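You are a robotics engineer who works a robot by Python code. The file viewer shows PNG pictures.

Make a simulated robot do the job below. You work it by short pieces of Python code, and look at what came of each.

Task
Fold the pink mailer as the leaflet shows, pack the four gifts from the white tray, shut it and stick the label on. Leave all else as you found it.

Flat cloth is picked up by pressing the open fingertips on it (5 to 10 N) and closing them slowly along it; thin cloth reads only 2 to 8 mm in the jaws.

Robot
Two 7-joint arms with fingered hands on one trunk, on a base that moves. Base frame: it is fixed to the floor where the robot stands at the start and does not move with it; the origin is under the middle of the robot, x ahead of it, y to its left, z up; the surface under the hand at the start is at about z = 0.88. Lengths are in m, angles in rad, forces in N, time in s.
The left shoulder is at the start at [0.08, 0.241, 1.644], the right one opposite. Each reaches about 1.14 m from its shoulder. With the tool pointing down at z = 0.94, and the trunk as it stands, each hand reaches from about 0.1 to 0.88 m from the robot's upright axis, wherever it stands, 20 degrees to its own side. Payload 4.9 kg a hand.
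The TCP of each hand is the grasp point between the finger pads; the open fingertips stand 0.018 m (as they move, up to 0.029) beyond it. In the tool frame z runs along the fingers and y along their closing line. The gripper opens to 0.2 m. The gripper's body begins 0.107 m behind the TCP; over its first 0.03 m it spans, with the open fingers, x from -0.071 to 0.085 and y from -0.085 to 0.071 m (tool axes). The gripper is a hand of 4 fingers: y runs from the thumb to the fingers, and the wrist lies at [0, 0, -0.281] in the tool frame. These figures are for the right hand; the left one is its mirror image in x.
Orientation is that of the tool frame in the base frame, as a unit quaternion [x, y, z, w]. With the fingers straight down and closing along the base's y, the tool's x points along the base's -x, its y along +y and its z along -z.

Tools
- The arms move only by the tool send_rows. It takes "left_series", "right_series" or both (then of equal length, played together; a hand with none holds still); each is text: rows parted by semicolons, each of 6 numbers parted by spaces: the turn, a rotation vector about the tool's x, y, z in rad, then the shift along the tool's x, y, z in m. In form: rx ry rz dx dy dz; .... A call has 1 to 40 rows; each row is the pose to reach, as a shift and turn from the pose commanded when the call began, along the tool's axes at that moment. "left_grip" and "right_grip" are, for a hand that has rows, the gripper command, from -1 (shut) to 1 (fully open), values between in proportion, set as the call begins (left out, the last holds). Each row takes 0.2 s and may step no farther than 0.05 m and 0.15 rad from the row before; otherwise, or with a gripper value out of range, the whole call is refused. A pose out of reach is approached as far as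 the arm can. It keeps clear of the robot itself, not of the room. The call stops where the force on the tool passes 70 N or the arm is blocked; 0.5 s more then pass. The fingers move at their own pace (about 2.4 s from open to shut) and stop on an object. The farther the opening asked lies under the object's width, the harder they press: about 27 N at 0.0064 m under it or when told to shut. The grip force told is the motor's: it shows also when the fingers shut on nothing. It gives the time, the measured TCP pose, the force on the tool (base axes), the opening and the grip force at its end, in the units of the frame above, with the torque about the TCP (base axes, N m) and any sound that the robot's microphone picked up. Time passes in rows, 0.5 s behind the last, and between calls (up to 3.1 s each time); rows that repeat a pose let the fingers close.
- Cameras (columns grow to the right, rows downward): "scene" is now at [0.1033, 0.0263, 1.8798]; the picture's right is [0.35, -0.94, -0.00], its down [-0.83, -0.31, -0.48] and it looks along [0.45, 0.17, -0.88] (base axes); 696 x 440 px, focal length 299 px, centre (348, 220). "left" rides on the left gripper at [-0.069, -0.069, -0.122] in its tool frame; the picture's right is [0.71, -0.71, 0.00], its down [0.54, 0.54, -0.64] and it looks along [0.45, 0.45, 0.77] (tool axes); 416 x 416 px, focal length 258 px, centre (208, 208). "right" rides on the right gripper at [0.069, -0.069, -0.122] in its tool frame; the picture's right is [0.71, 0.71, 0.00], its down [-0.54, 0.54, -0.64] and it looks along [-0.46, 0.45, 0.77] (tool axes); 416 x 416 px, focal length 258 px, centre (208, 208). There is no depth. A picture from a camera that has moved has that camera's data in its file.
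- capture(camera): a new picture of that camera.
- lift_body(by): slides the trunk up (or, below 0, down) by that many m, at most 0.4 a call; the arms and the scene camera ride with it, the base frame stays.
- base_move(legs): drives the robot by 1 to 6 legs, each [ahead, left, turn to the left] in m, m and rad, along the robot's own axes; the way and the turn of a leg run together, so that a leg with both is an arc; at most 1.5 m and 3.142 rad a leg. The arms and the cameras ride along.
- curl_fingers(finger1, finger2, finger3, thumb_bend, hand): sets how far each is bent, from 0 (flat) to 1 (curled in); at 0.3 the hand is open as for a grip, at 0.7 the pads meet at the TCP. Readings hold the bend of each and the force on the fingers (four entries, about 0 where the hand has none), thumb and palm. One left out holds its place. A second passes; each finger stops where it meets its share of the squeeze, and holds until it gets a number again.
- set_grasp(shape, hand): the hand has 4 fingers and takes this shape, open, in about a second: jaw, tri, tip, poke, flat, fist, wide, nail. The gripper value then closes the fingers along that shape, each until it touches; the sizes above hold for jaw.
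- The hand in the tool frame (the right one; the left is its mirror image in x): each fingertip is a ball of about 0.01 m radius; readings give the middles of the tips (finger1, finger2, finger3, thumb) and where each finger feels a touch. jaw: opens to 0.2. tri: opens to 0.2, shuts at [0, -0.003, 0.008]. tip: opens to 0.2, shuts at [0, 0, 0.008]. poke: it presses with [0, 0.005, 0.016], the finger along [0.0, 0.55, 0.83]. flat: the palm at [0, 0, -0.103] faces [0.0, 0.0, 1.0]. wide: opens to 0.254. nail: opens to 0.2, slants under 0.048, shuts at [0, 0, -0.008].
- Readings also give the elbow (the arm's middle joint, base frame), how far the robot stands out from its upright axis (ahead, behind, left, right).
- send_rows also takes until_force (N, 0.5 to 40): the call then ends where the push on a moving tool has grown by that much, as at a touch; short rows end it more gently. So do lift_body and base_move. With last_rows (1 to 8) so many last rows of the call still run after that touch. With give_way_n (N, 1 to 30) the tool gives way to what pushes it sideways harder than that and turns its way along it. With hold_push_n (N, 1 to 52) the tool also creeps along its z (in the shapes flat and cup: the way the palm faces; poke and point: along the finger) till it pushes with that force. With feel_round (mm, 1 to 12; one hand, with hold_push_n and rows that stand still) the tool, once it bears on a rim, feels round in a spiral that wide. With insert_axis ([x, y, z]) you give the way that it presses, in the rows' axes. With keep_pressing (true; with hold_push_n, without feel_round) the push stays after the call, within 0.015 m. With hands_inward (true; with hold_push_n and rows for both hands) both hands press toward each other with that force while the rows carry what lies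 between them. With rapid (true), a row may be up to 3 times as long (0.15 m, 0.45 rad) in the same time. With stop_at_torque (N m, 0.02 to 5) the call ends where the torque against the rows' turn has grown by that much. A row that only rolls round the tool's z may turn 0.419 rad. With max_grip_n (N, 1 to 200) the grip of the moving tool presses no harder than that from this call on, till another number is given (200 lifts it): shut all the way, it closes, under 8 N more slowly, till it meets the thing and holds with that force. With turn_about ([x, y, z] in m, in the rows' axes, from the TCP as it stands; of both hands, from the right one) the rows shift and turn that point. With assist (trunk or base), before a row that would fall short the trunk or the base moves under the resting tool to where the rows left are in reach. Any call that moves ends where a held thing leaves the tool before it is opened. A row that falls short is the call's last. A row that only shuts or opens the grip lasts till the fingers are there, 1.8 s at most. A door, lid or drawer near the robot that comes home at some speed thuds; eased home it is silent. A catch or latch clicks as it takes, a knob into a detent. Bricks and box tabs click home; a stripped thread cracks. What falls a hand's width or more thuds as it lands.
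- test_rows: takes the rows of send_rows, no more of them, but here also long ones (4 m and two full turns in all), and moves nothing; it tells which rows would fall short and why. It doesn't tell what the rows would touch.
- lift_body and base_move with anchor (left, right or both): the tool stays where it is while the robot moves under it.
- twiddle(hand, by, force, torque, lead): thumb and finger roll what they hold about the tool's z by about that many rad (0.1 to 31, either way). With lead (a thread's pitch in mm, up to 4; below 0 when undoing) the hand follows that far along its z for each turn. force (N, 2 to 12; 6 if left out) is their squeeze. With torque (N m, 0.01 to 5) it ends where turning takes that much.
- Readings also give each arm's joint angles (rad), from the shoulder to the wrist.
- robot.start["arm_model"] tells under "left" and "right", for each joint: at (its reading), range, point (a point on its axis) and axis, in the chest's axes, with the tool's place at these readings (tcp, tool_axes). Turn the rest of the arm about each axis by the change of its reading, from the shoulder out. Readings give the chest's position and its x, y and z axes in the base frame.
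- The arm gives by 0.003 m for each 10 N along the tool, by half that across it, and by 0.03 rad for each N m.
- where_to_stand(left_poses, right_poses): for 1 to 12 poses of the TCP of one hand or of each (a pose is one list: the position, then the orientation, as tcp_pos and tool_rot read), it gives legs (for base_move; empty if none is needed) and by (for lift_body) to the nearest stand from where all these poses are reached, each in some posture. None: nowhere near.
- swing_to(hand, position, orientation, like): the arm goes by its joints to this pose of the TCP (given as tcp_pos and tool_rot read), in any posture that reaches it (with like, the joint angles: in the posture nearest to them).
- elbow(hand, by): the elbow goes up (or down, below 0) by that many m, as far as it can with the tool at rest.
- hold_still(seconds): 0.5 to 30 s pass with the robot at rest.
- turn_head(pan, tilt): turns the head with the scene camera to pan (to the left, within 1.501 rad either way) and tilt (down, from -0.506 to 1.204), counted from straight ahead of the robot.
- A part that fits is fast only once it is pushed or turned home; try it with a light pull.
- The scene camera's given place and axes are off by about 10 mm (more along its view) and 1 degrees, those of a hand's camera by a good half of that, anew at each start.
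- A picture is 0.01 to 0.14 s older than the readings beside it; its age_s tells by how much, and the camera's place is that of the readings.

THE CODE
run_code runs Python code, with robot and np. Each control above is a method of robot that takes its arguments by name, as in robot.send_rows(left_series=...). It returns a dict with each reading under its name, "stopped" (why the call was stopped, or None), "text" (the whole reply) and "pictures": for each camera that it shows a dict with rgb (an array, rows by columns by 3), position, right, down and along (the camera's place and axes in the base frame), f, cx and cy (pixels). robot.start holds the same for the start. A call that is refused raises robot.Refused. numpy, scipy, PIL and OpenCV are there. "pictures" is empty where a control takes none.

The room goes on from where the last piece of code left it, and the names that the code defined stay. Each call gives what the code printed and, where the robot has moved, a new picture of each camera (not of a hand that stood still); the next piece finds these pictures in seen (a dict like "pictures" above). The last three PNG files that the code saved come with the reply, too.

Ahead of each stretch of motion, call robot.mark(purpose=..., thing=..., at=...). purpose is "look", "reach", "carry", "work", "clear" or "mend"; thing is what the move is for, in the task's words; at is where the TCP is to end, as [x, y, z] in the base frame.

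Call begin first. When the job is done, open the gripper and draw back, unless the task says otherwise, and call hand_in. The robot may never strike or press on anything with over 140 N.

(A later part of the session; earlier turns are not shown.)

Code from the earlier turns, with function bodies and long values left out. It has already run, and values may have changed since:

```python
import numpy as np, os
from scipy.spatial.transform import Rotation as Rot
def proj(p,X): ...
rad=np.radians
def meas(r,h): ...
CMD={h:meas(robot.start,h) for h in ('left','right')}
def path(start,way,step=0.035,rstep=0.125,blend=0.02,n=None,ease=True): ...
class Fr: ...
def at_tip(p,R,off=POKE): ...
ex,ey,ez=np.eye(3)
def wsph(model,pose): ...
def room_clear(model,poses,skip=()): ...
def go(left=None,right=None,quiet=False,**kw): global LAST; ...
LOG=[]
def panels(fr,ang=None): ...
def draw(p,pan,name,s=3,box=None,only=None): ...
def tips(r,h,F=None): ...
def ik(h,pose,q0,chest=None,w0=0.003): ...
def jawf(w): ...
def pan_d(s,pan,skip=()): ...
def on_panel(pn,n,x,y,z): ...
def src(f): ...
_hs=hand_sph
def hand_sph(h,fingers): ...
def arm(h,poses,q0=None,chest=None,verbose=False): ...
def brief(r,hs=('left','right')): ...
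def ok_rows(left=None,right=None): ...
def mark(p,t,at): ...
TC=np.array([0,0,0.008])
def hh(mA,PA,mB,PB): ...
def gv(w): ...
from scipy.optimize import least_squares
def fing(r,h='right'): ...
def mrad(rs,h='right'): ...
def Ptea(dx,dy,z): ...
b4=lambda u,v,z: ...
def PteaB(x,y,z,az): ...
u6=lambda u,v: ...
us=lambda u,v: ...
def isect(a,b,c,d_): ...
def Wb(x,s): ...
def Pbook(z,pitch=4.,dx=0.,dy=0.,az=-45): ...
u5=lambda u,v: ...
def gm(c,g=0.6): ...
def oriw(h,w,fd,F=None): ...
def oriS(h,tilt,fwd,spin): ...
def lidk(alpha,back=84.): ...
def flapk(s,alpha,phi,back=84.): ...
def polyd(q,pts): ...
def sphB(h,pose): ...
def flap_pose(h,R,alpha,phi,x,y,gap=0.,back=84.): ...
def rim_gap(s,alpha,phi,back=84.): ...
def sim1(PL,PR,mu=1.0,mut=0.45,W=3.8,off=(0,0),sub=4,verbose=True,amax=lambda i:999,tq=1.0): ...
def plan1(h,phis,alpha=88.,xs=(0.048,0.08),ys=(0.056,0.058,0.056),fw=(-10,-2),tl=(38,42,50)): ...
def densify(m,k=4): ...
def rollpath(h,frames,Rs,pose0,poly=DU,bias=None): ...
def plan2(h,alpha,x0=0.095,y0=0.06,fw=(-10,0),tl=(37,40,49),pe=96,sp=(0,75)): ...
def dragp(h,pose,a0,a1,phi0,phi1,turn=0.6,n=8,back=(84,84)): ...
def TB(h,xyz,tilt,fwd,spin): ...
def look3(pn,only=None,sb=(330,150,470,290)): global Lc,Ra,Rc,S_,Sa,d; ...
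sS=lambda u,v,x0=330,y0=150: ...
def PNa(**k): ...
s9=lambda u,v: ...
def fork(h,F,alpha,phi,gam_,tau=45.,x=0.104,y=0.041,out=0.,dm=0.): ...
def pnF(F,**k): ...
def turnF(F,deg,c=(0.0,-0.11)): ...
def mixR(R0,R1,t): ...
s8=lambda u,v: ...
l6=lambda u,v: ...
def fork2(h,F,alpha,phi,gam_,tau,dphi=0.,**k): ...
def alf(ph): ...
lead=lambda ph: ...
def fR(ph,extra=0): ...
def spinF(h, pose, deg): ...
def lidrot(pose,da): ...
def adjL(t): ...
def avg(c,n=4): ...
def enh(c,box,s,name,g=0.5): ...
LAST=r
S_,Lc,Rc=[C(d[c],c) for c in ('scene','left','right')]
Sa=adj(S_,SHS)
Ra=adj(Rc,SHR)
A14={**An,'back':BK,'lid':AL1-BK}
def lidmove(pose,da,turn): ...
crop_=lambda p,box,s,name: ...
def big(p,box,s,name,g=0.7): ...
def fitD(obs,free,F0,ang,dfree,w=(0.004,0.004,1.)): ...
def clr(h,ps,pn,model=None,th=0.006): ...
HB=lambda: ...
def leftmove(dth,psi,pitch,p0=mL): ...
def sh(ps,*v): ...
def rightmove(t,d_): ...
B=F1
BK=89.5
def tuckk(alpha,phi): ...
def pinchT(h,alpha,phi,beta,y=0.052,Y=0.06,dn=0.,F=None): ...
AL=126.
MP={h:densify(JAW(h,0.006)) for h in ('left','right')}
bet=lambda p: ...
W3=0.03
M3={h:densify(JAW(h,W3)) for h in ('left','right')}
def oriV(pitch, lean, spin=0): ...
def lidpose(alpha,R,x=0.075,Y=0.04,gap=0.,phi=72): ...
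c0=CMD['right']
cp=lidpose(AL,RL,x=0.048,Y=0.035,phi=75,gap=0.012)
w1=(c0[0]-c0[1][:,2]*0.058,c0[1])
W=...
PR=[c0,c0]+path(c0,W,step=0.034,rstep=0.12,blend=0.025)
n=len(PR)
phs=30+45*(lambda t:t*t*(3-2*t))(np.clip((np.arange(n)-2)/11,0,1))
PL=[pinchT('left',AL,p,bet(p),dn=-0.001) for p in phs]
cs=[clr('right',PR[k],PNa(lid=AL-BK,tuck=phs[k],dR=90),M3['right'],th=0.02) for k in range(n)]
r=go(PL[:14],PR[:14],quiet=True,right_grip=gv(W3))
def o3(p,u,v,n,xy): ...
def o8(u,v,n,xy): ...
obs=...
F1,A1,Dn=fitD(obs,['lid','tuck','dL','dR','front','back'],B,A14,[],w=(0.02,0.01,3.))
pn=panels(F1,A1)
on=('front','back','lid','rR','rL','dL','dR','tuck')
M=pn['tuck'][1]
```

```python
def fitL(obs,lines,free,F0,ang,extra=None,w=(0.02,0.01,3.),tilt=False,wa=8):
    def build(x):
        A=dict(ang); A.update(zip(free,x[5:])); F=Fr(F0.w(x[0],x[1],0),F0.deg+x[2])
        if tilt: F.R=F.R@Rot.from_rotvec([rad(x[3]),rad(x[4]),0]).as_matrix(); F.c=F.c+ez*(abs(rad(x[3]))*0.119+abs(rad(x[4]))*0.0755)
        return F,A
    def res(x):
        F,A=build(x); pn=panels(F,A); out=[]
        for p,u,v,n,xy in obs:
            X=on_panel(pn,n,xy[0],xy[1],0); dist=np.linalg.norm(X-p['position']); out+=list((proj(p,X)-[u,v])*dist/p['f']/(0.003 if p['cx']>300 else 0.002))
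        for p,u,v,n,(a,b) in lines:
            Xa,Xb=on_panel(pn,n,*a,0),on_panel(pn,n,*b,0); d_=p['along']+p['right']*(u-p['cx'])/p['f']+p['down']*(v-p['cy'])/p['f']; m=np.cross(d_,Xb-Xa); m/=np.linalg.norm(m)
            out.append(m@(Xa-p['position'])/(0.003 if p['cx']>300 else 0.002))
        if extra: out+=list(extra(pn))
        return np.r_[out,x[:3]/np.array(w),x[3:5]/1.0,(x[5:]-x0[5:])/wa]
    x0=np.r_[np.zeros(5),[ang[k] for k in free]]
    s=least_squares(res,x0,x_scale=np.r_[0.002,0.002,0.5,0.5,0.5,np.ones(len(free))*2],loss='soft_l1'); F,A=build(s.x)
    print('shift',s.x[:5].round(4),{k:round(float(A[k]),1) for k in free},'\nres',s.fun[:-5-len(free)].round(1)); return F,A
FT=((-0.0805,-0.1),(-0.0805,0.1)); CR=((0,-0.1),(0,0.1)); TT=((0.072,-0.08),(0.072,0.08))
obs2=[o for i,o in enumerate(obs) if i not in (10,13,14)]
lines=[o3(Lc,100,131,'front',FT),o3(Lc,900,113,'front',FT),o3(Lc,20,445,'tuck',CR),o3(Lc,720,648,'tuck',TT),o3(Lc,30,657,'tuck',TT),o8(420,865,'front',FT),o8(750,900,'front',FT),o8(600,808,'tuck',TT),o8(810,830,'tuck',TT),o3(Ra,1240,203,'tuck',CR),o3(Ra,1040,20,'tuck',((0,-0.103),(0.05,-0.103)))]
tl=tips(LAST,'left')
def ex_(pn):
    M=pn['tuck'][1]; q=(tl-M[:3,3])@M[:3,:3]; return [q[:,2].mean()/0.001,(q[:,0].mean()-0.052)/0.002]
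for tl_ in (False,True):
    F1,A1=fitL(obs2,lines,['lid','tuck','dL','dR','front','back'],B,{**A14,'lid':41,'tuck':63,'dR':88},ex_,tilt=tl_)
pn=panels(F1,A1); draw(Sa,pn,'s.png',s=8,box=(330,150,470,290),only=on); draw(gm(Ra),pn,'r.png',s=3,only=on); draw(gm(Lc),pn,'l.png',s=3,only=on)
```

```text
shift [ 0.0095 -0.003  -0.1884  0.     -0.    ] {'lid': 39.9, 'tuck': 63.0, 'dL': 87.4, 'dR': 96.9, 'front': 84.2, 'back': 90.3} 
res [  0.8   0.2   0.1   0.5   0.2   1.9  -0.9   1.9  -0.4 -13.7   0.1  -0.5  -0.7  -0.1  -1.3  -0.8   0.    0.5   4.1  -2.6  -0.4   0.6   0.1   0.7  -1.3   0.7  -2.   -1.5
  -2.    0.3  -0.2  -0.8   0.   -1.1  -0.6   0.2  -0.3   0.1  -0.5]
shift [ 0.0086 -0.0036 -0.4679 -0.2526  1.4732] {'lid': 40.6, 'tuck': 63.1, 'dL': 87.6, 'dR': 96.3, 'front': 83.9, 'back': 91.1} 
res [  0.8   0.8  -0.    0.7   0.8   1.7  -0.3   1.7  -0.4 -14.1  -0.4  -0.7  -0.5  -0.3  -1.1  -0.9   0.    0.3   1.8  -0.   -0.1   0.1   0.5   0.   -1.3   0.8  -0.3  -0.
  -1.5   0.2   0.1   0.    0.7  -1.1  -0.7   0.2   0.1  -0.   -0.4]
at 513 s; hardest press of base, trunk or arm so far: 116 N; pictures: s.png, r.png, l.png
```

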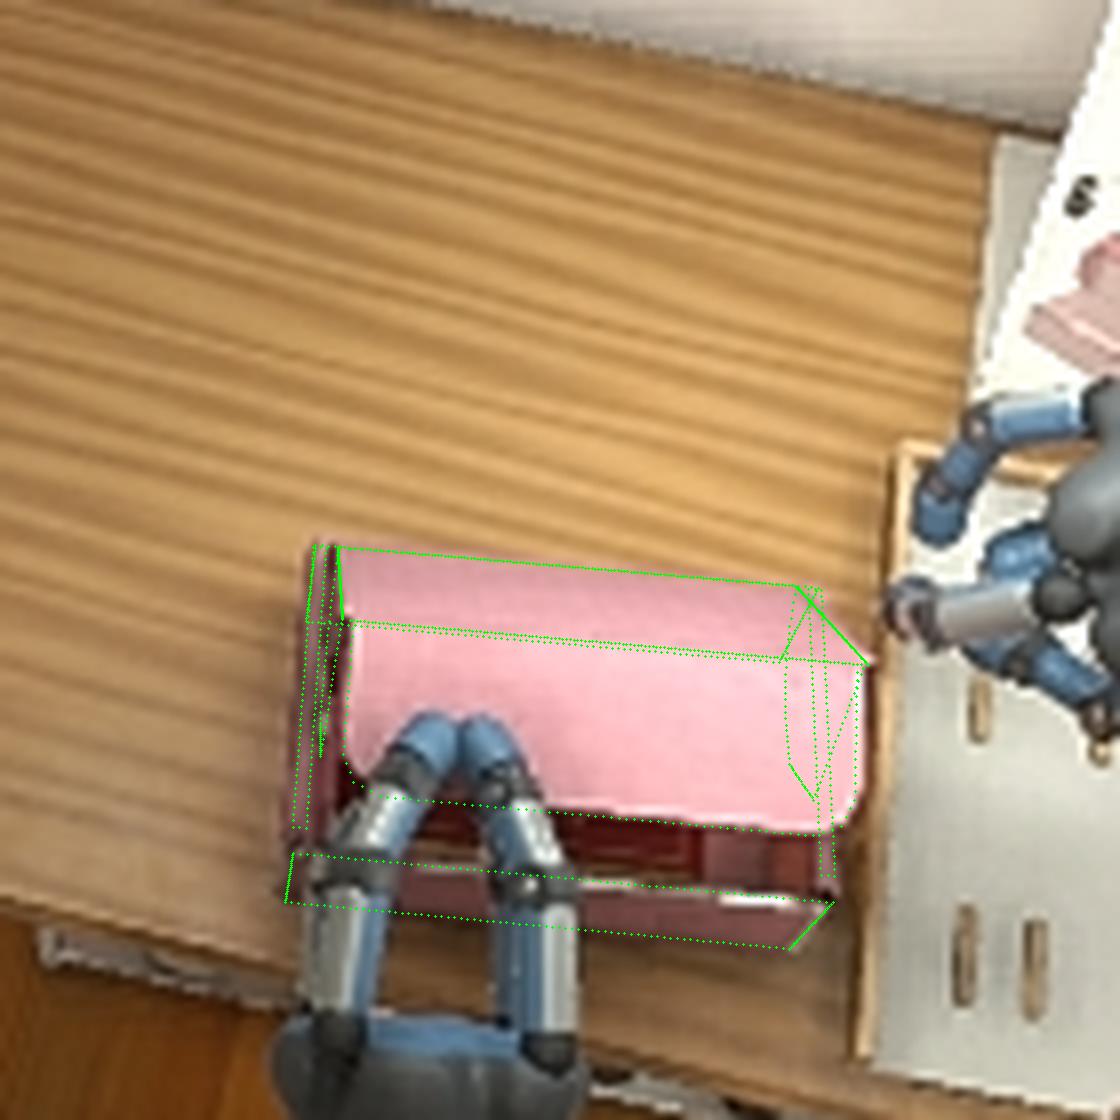

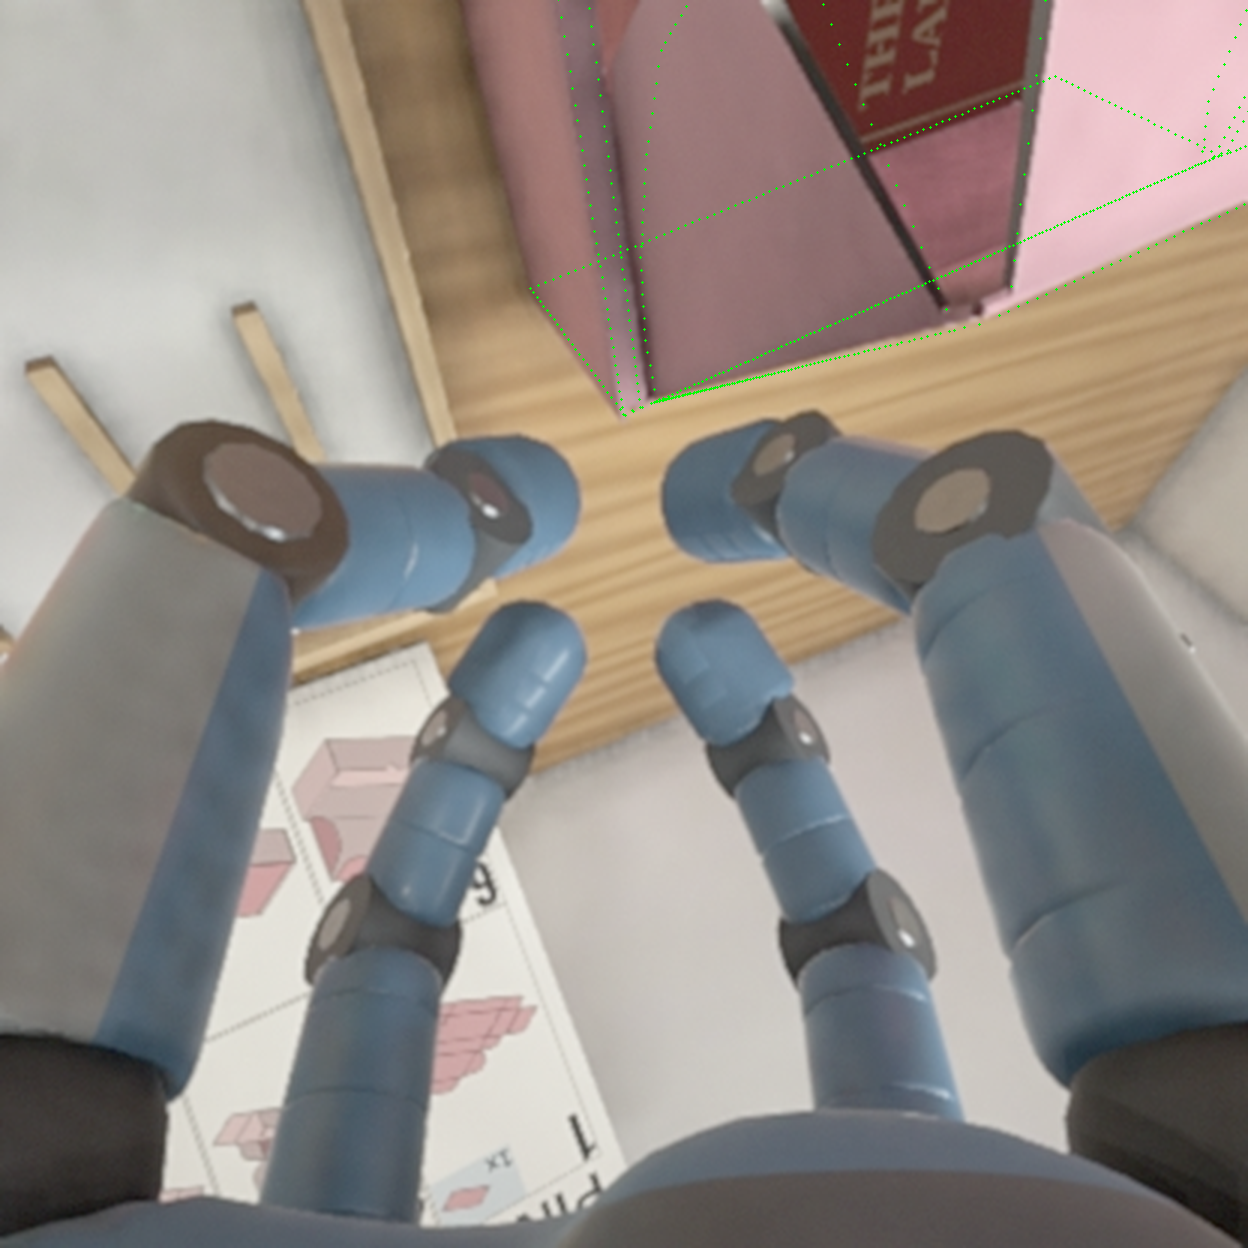

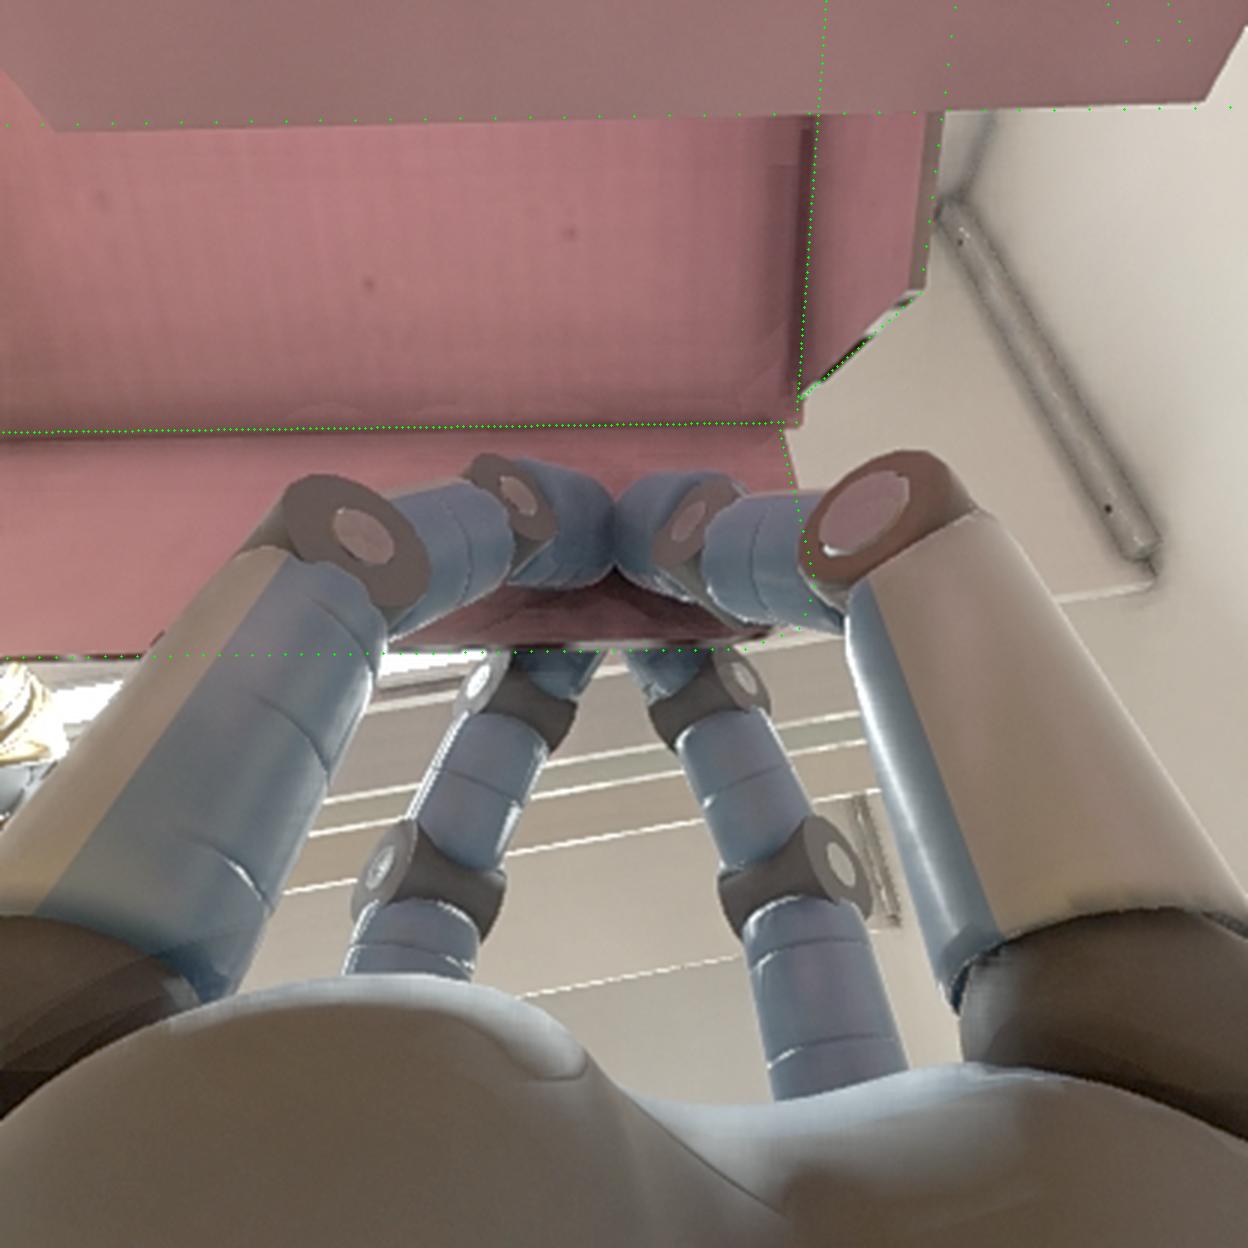

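```python
B=Fr(B.w(0.0093,-0.003,0),B.deg-0.35); BK=90.2; lidk.__defaults__=(BK,); flapk.__defaults__=(BK,); AL=130.3
A14.update(back=BK,lid=AL-BK,tuck=63,dL=87.5,dR=87.5,front=84.2); pn=PNa()
def contact(h,ps,pn,n,model):
    s=wsph(model,ps); d_=pan_d(s,{n:pn[n]}); i=d_.argmin(); M=pn[n][1]; return round(float(d_[i]),4),model[1][i],((s[i,:3]-M[:3,3])@M[:3,:3]).round(3)
RL=oriV(90,26,10); cp=lidpose(AL,RL,x=0.052,Y=0.065,phi=63,gap=0.008); print(contact('right',cp,pn,'lid',M3['right']),B.b(cp[0]).round(3))
W=[at_tip(B.w(0.082,-0.11,0.16),oriV(84,27,10),TC),cp]
PR=path(CMD['right'],W,step=0.036,rstep=0.12,blend=0.03)
cs=[clr('right',ps,pn,M3['right'],th=0.03) for ps in PR]; print([min(c.values()) if c else None for c in cs])
print(arm('right',PR,verbose=True),room_clear(M3['right'],PR),hh(MP['left'],[CMD['left']],M3['right'],PR),ok_rows(None,PR))
```

```text
(0.008, 'thm', array([ 0.08 ,  0.034, -0.021])) [0.075 0.061 0.155]
[0.0173, 0.025, 0.0175, 0.0144, 0.0126, 0.0108, 0.0089, 0.008]
0 [-0.54  0.32  0.75  1.41  0.27 -1.6  -1.03] [ 0.239 -0.181  1.309]
1 [-0.49  0.43  0.72  1.25  0.2  -1.64 -1.01] [ 0.283 -0.165  1.332]
2 [-0.5   0.48  0.7   1.16  0.16 -1.64 -0.98] [ 0.3   -0.153  1.344]
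3 [-0.55  0.48  0.69  1.16  0.16 -1.63 -0.93] [ 0.295 -0.142  1.343]
4 [-0.6   0.48  0.68  1.15  0.16 -1.62 -0.88] [ 0.29  -0.132  1.343]
5 [-0.64  0.49  0.67  1.14  0.16 -1.61 -0.83] [ 0.286 -0.121  1.345]
6 [-0.68  0.5   0.66  1.11  0.15 -1.59 -0.78] [ 0.284 -0.11   1.348]
7 [-0.7   0.51  0.65  1.1   0.15 -1.58 -0.76] [ 0.284 -0.104  1.35 ]
{'margin': (0.36, 6, 2), 'err': np.float64(0.0), 'wall': np.float64(0.306), 'furn': np.float64(0.036), 'q': array([-0.7 ,  0.51,  0.65,  1.1 ,  0.15, -1.58, -0.76])} {'shelf': (0.039, 'wrist', 1)} (0.076, 'f2d', 'cam', 7) True
at 513 s; hardest press of base, trunk or arm so far: 116 N; pictures: scene
```

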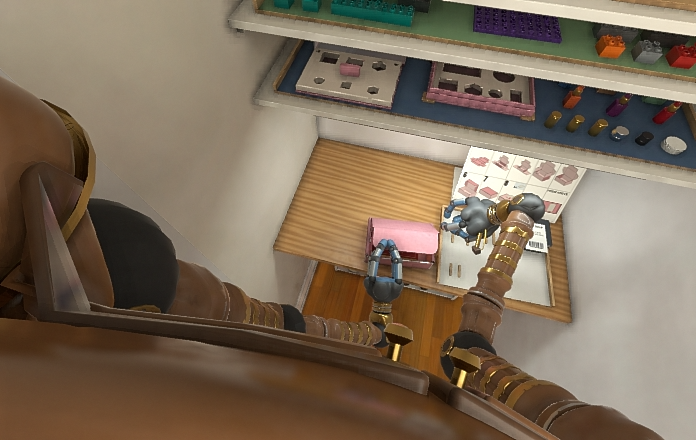

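```python
assert all(v>0.006 for c in cs for v in c.values())
nl=B.R@lidk(AL)[2]
mark('reach','lid of the pink mailer',cp[0]+nl*0.009)
r=go(None,PR,quiet=True); brief(r,('right',))
if not r['stopped'] and np.linalg.norm(r['right_force'])<2.5:
    r=go(None,[(cp[0]+nl*d_,cp[1]) for d_ in (0.004,0.007,0.0085,0.0095,0.0095,0.0095)],quiet=True,until_force=3.5); brief(r); print(r.get('right_mean force'),r.get('left_mean force'),r.get('right_touch'))
LOG.append(r); print(contact('right',meas(r,'right'),pn,'lid',M3['right']))
look3(PNa(),None)
```

```text
t 515.9 stopped None
  right [0.6568, 0.0786, 1.0351] F [0.0, 0.2, -0.7] ff [0.0, 0.0, 0.0, 0.0, 0.1, 0.1] w 0.0301 q [-0.684, 0.489, 0.609, 1.121, 0.176, -1.592, -0.75] elb [0.2807, -0.1059, 1.3454]
t 517.6 stopped None
  left [0.5092, 0.0419, 1.0602] F [-0.1, -1.2, 1.1] ff [15.1, 19.7, 22.2, 0.0, 7.9, 0.0] w 0.0117 q [-0.384, 0.079, -0.735, 0.693, -1.937, -1.709, 1.62] elb [0.1302, 0.1898, 1.2812]
  right [0.6487, 0.0777, 1.0286] F [-0.4, -0.7, 0.0] ff [0.1, 0.1, 0.1, 0.0, 0.1, 0.0] w 0.0301 q [-0.691, 0.469, 0.611, 1.133, 0.185, -1.588, -0.75] elb [0.2748, -0.1102, 1.34]
[-0.24, 0.07, 0.1] [-0.44, -0.52, 0.94] None
(-0.0025, 'thm', array([ 0.08 ,  0.034, -0.01 ]))
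at 518 s; hardest press of base, trunk or arm so far: 116 N; pictures: scene, right, s.png, r.png, l.png
```

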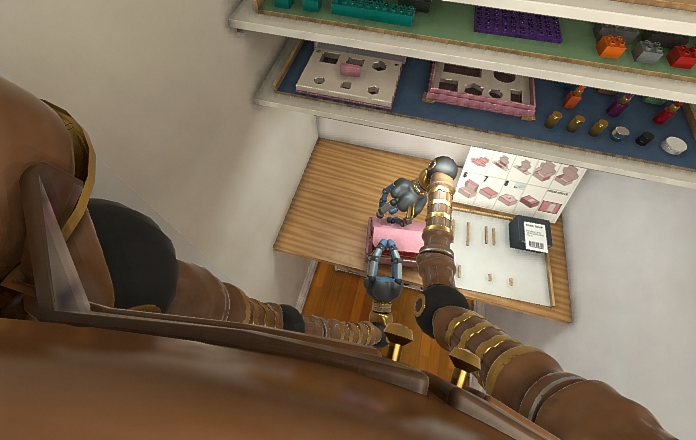

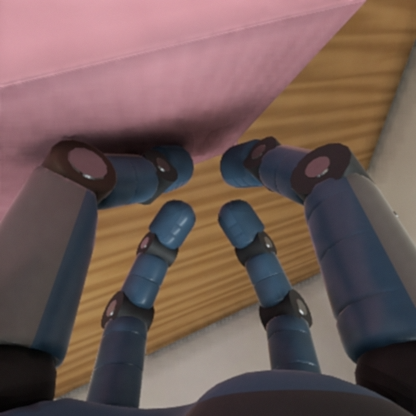

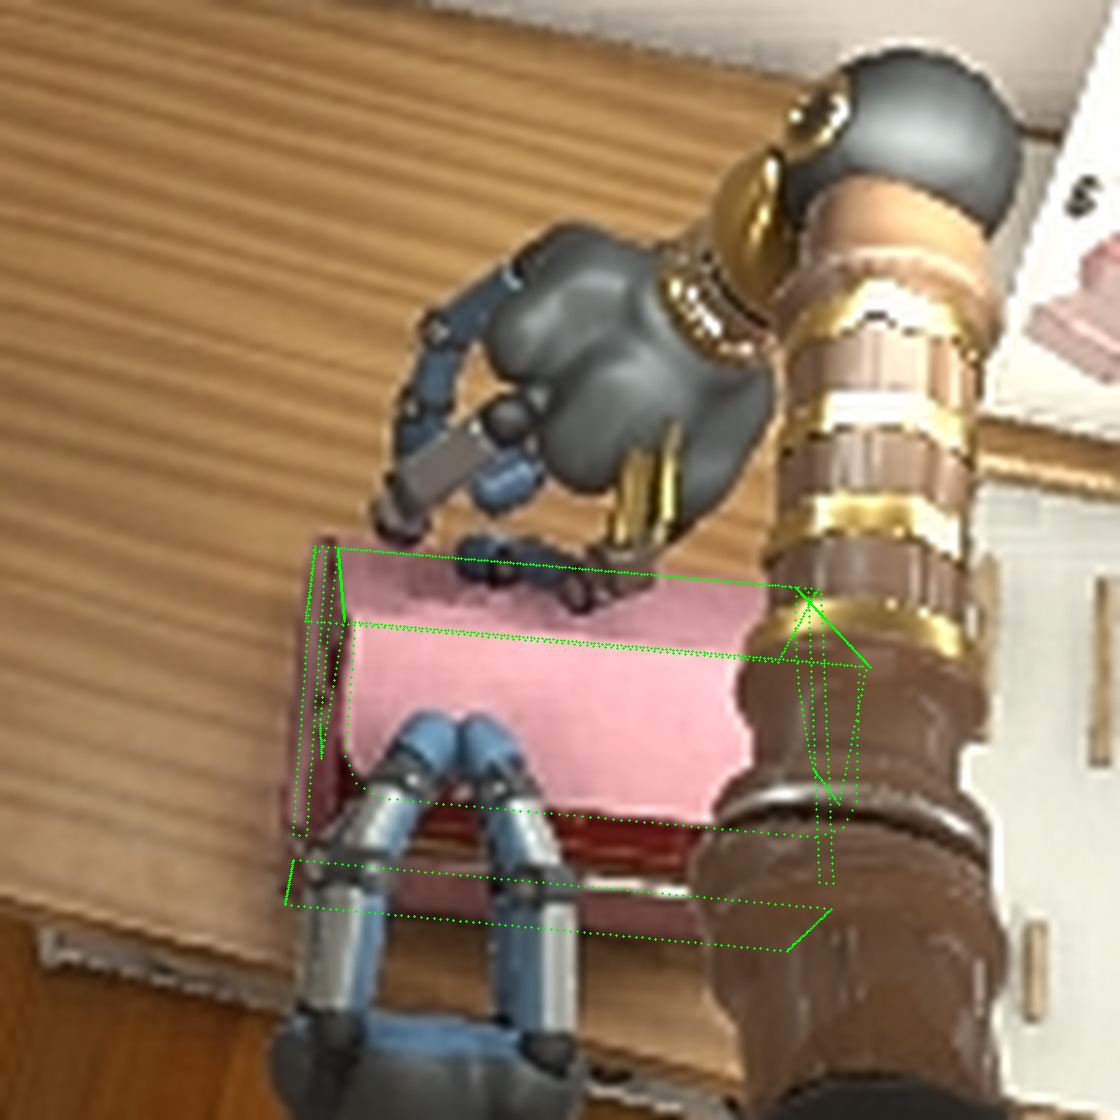

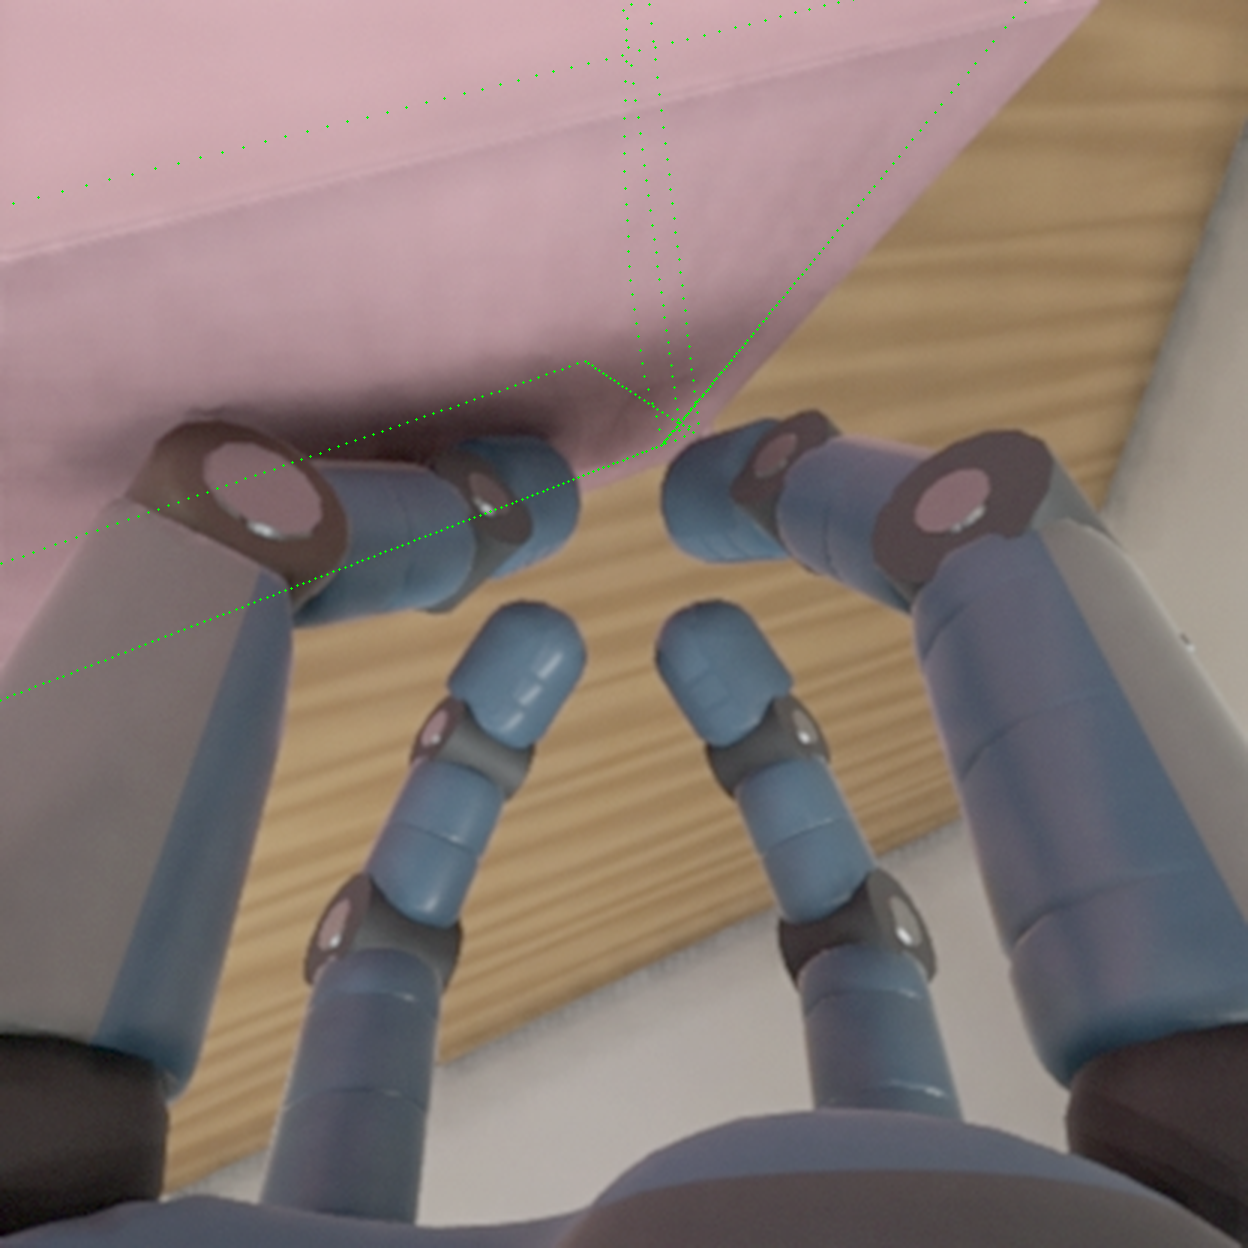

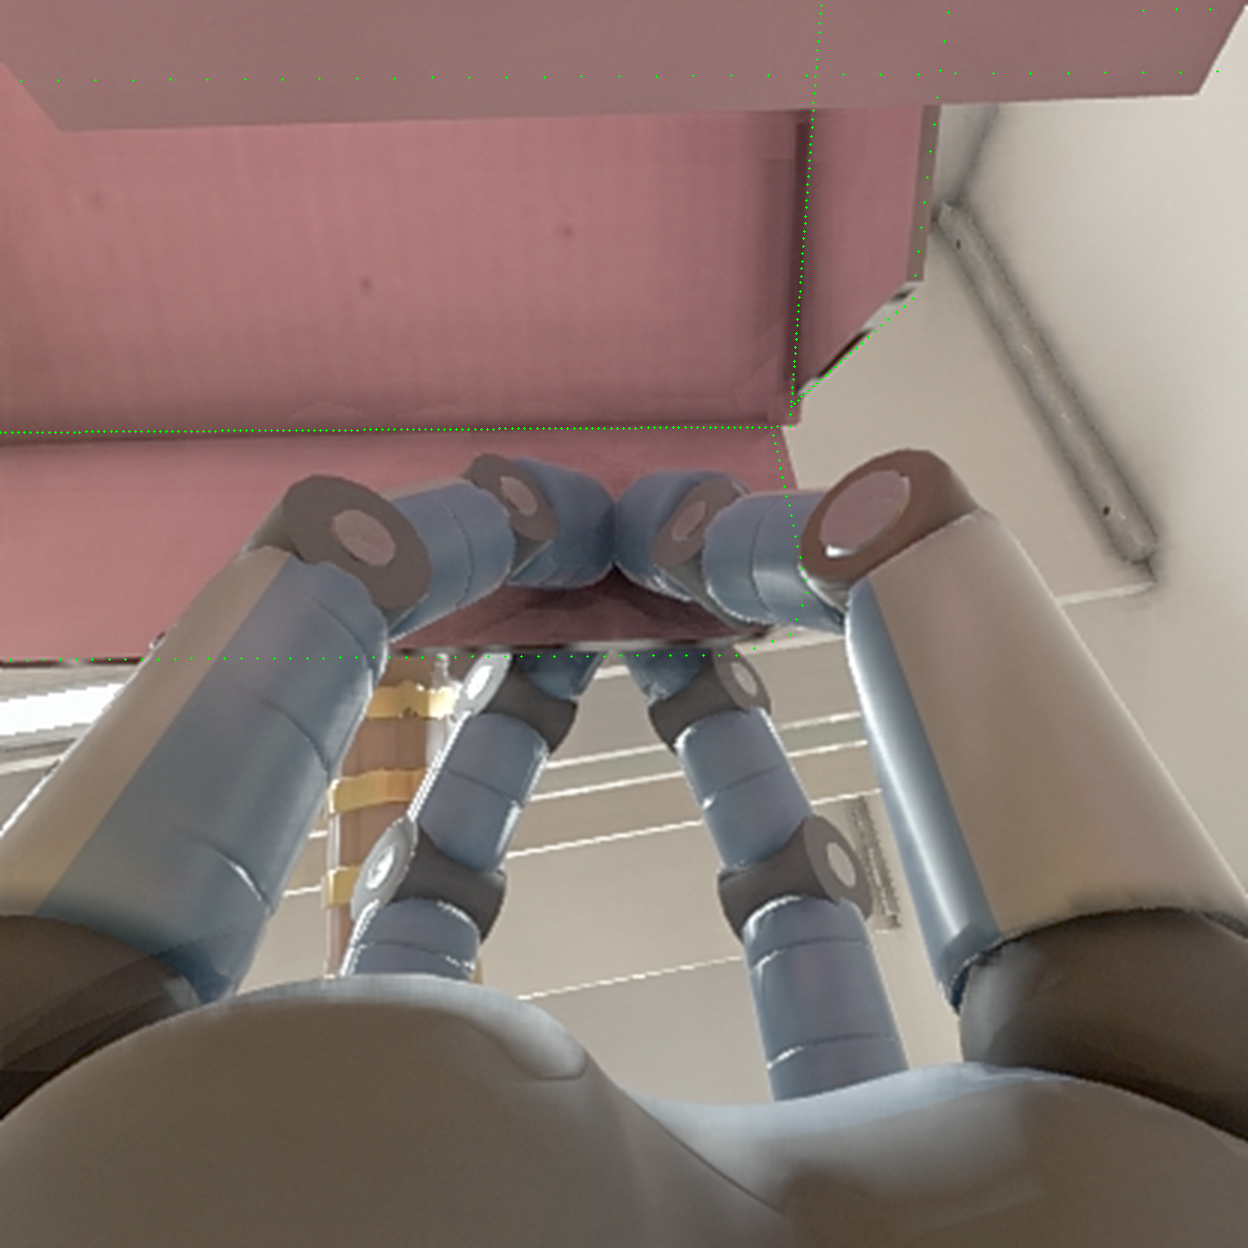

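```python
Cc,t_,ni=tuckk(AL,63); cL=B.b(CMD['left'][0]+CMD['left'][1]@TC); y0,Y0,dn0=(cL-Cc)@t_,cL[1],(cL-Cc)@ni; print(y0,Y0,dn0,LAST['left_bend'])
R0=CMD['left'][1]; c0L=CMD['left']
def Lpose(alpha,phi,dpitch,y=None,dn=None):
    Cc,t_,ni=tuckk(alpha,phi); R=Rot.from_rotvec(B.R[:,1]*rad(dpitch)).as_matrix()@R0
    return at_tip(B.w(*(Cc+t_*(y0 if y is None else y)+ey*Y0+ni*(dn0 if dn is None else dn))),R,TC)
for ph_,dp in ((63,0),(75,0),(80,2),(86,3),(86,6),(90,8)):
    ps=Lpose(AL,ph_,dp); pn=PNa(tuck=ph_)
    print(ph_,dp,B.b(ps[0]).round(3),{k:v for k,v in clr('left',ps,pn,MP['left'],th=0.015).items() if not(k[0]=='tuck' and k[1][2]=='d')},room_clear(MP['left'],[ps]),arm('left',[ps])['margin'])
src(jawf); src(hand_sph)
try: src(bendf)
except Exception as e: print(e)
```

```text
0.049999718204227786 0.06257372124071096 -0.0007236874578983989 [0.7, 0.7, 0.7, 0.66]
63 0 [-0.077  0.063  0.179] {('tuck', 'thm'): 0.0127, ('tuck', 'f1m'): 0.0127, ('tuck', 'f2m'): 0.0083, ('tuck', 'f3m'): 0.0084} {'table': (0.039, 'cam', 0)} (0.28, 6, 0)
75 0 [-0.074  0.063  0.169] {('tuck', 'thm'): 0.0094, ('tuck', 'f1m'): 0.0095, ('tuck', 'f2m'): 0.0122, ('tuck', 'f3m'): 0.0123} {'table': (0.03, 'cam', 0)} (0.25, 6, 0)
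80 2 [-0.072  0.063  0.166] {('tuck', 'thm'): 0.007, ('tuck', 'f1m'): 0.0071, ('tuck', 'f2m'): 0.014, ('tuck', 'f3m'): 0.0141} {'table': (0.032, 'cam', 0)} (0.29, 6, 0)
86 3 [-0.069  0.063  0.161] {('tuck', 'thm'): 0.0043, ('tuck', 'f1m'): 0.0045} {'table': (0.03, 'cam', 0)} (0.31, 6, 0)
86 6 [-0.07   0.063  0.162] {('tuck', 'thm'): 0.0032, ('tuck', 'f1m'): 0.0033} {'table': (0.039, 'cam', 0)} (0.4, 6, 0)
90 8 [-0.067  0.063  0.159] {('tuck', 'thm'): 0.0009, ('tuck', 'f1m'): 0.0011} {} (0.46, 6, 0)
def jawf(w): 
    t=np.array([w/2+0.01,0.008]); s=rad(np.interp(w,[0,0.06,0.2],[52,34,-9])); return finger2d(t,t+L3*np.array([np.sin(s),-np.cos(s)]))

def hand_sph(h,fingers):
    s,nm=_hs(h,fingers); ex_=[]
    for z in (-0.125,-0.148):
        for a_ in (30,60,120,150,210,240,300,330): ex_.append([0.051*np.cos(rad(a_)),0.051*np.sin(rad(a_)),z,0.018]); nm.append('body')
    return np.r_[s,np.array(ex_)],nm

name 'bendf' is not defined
at 518 s; hardest press of base, trunk or arm so far: 116 N; pictures: none, as the robot has not moved
```

```python
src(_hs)
def HK(rlow): return densify(hand_sph('left',[jawf(2*(rlow-0.01)),jawf(0.001),jawf(0.001),jawf(2*(rlow-0.01))]))
for ph_,dp in ((78,4),(80,8),(82,10),(84,12),(84,2)):
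    ps=Lpose(AL,ph_,dp); pn=PNa(tuck=ph_)
    for rl in (0.06,0.07): print(ph_,dp,rl,{k:v for k,v in clr('left',ps,pn,HK(rl),th=0.015).items() if not(k[0]=='tuck' and k[1] in('f2d','f3d'))})
```

```text
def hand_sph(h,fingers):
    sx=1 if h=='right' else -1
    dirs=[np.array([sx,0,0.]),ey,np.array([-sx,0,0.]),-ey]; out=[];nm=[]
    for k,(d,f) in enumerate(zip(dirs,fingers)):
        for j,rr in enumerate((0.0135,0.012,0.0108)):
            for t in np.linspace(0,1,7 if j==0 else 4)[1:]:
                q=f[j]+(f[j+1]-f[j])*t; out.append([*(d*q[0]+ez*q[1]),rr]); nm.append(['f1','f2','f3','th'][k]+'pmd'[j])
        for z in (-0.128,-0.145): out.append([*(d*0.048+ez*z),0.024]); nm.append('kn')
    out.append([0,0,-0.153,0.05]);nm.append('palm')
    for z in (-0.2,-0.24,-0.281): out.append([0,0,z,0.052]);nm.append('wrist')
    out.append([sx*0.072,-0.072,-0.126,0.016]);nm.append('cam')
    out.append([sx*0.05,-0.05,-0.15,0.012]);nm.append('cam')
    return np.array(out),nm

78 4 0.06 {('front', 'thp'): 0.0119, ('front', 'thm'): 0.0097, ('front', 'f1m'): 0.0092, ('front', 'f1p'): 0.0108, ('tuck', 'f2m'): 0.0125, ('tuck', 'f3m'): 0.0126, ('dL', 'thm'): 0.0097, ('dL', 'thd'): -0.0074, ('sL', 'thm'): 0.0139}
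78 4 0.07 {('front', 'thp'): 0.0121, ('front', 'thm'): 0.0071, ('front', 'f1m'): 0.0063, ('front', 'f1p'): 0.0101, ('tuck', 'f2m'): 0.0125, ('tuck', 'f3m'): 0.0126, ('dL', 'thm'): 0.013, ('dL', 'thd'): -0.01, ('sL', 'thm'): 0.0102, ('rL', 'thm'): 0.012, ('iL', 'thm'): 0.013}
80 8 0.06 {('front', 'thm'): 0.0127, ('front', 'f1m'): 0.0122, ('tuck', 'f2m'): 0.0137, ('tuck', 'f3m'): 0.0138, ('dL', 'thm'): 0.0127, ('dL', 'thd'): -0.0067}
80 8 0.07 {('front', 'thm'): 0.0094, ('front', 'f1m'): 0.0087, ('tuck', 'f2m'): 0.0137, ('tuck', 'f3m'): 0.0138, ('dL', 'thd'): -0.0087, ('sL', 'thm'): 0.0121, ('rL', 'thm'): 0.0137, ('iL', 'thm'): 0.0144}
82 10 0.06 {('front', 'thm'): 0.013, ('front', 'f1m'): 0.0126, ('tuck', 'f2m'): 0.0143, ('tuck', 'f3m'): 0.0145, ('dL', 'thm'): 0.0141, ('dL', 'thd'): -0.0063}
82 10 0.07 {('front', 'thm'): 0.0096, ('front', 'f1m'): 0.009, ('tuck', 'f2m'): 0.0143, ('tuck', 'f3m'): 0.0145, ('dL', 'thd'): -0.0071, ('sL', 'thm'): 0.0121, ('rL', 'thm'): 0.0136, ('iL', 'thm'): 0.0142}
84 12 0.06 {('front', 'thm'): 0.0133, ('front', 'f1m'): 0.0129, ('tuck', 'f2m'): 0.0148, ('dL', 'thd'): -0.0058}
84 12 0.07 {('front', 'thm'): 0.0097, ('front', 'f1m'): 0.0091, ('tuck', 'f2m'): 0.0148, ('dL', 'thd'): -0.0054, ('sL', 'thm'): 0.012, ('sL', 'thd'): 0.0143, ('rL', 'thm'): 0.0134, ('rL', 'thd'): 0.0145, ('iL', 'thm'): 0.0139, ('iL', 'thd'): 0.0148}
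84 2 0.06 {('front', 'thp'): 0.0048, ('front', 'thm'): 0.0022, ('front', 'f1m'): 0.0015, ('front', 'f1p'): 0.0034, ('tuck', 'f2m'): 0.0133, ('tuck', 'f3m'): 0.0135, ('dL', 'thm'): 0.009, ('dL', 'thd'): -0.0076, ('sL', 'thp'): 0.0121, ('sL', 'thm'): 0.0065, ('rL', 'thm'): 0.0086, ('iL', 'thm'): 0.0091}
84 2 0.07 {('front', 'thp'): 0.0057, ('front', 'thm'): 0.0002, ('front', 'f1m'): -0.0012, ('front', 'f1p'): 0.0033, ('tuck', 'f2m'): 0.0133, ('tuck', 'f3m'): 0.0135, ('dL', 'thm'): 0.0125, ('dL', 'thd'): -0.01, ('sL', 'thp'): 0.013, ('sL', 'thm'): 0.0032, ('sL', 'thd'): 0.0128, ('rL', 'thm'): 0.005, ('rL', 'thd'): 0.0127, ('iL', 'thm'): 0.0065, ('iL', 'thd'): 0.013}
at 518 s; hardest press of base, trunk or arm so far: 116 N; pictures: none, as the robot has not moved
```

```python
HKs={round(r_,3):HK(r_) for r_ in (0.03,0.036,0.042,0.05,0.056,0.062,0.068,0.074)}
def low_clr(ps,pn,m):
    s=wsph(m,ps); k=np.array([n_[:2] in ('th','f1','kn','ca','bo') for n_ in m[1]]); out={}
    for n in ('tuck','dL','front','rL','sL'): out[n]=round(float(pan_d(s[k],{n:pn[n]}).min()),4)
    return out
for ph_,dp in ((72,10),(72,20),(76,20),(80,16),(80,22),(84,20)):
    ps=Lpose(AL,ph_,dp); pn=PNa(tuck=ph_)
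    print(ph_,dp,'beta',round(180-AL-ph_+23-dp,1),[low_clr(ps,pn,m)['dL'] for m in HKs.values()])
```

```text
72 10 beta -9.3 [0.0188, 0.0161, 0.0116, 0.005, 0.0001, -0.0047, -0.0087, -0.006]
72 20 beta -19.3 [0.0236, 0.0191, 0.0146, 0.0088, 0.0046, 0.001, -0.0006, 0.0009]
76 20 beta -23.3 [0.0216, 0.0172, 0.0127, 0.0066, 0.0023, -0.001, -0.0014, 0.0013]
80 16 beta -23.3 [0.0178, 0.0141, 0.0097, 0.0033, -0.0015, -0.0048, -0.0041, -0.0007]
80 22 beta -29.3 [0.0202, 0.0159, 0.0114, 0.0053, 0.0013, -0.0008, 0.0001, 0.0034]
84 20 beta -31.3 [0.0173, 0.0134, 0.0091, 0.0029, -0.0011, -0.0025, -0.0008, 0.0025]
at 518 s; hardest press of base, trunk or arm so far: 116 N; pictures: none, as the robot has not moved
```

```python
phs=[65,69,73.5,78,81.5,84,84,84]
PL=[Lpose(AL,p,4*(p-63)/21) for p in phs]
cR=CMD['right']; PR=[(cR[0]+nl*0.001,cR[1])]*len(PL)
a_=arm('left',PL); assert a_['margin'][0]>0.2 and a_['wall']>0.02 and ok_rows(PL,PR)
mark('work','tuck flap of the pink mailer',PL[-1][0])
r=go(PL,PR,quiet=True); brief(r); print(r['left_mean force'],r['left_moment'],r['right_mean force'],r.get('right_touch')); LOG.append(r)
look3(PNa(tuck=82),None)
```

```text
t 519.7 stopped None
  left [0.5156, 0.0446, 1.0446] F [-4.9, -1.2, 4.0] ff [12.9, 23.3, 24.9, 0.0, 8.4, 0.1] w 0.0119 q [-0.384, 0.077, -0.731, 0.702, -1.894, -1.66, 1.616] elb [0.1283, 0.1901, 1.2813]
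  right [0.6493, 0.0784, 1.0287] F [3.3, 0.0, 1.4] ff [0.0, 0.0, 0.1, 0.0, 3.4, 0.0] w 0.0292 q [-0.691, 0.471, 0.609, 1.129, 0.185, -1.587, -0.75] elb [0.275, -0.1089, 1.3397]
[-4.36, -1.44, 3.54] [0.11, -0.05, -0.04] [1.51, 0.33, 1.92] [None, None, None, [0.0064, -0.0315, 0.0119]]
at 520 s; hardest press of base, trunk or arm so far: 116 N; pictures: scene, left, s.png, r.png, l.png
```

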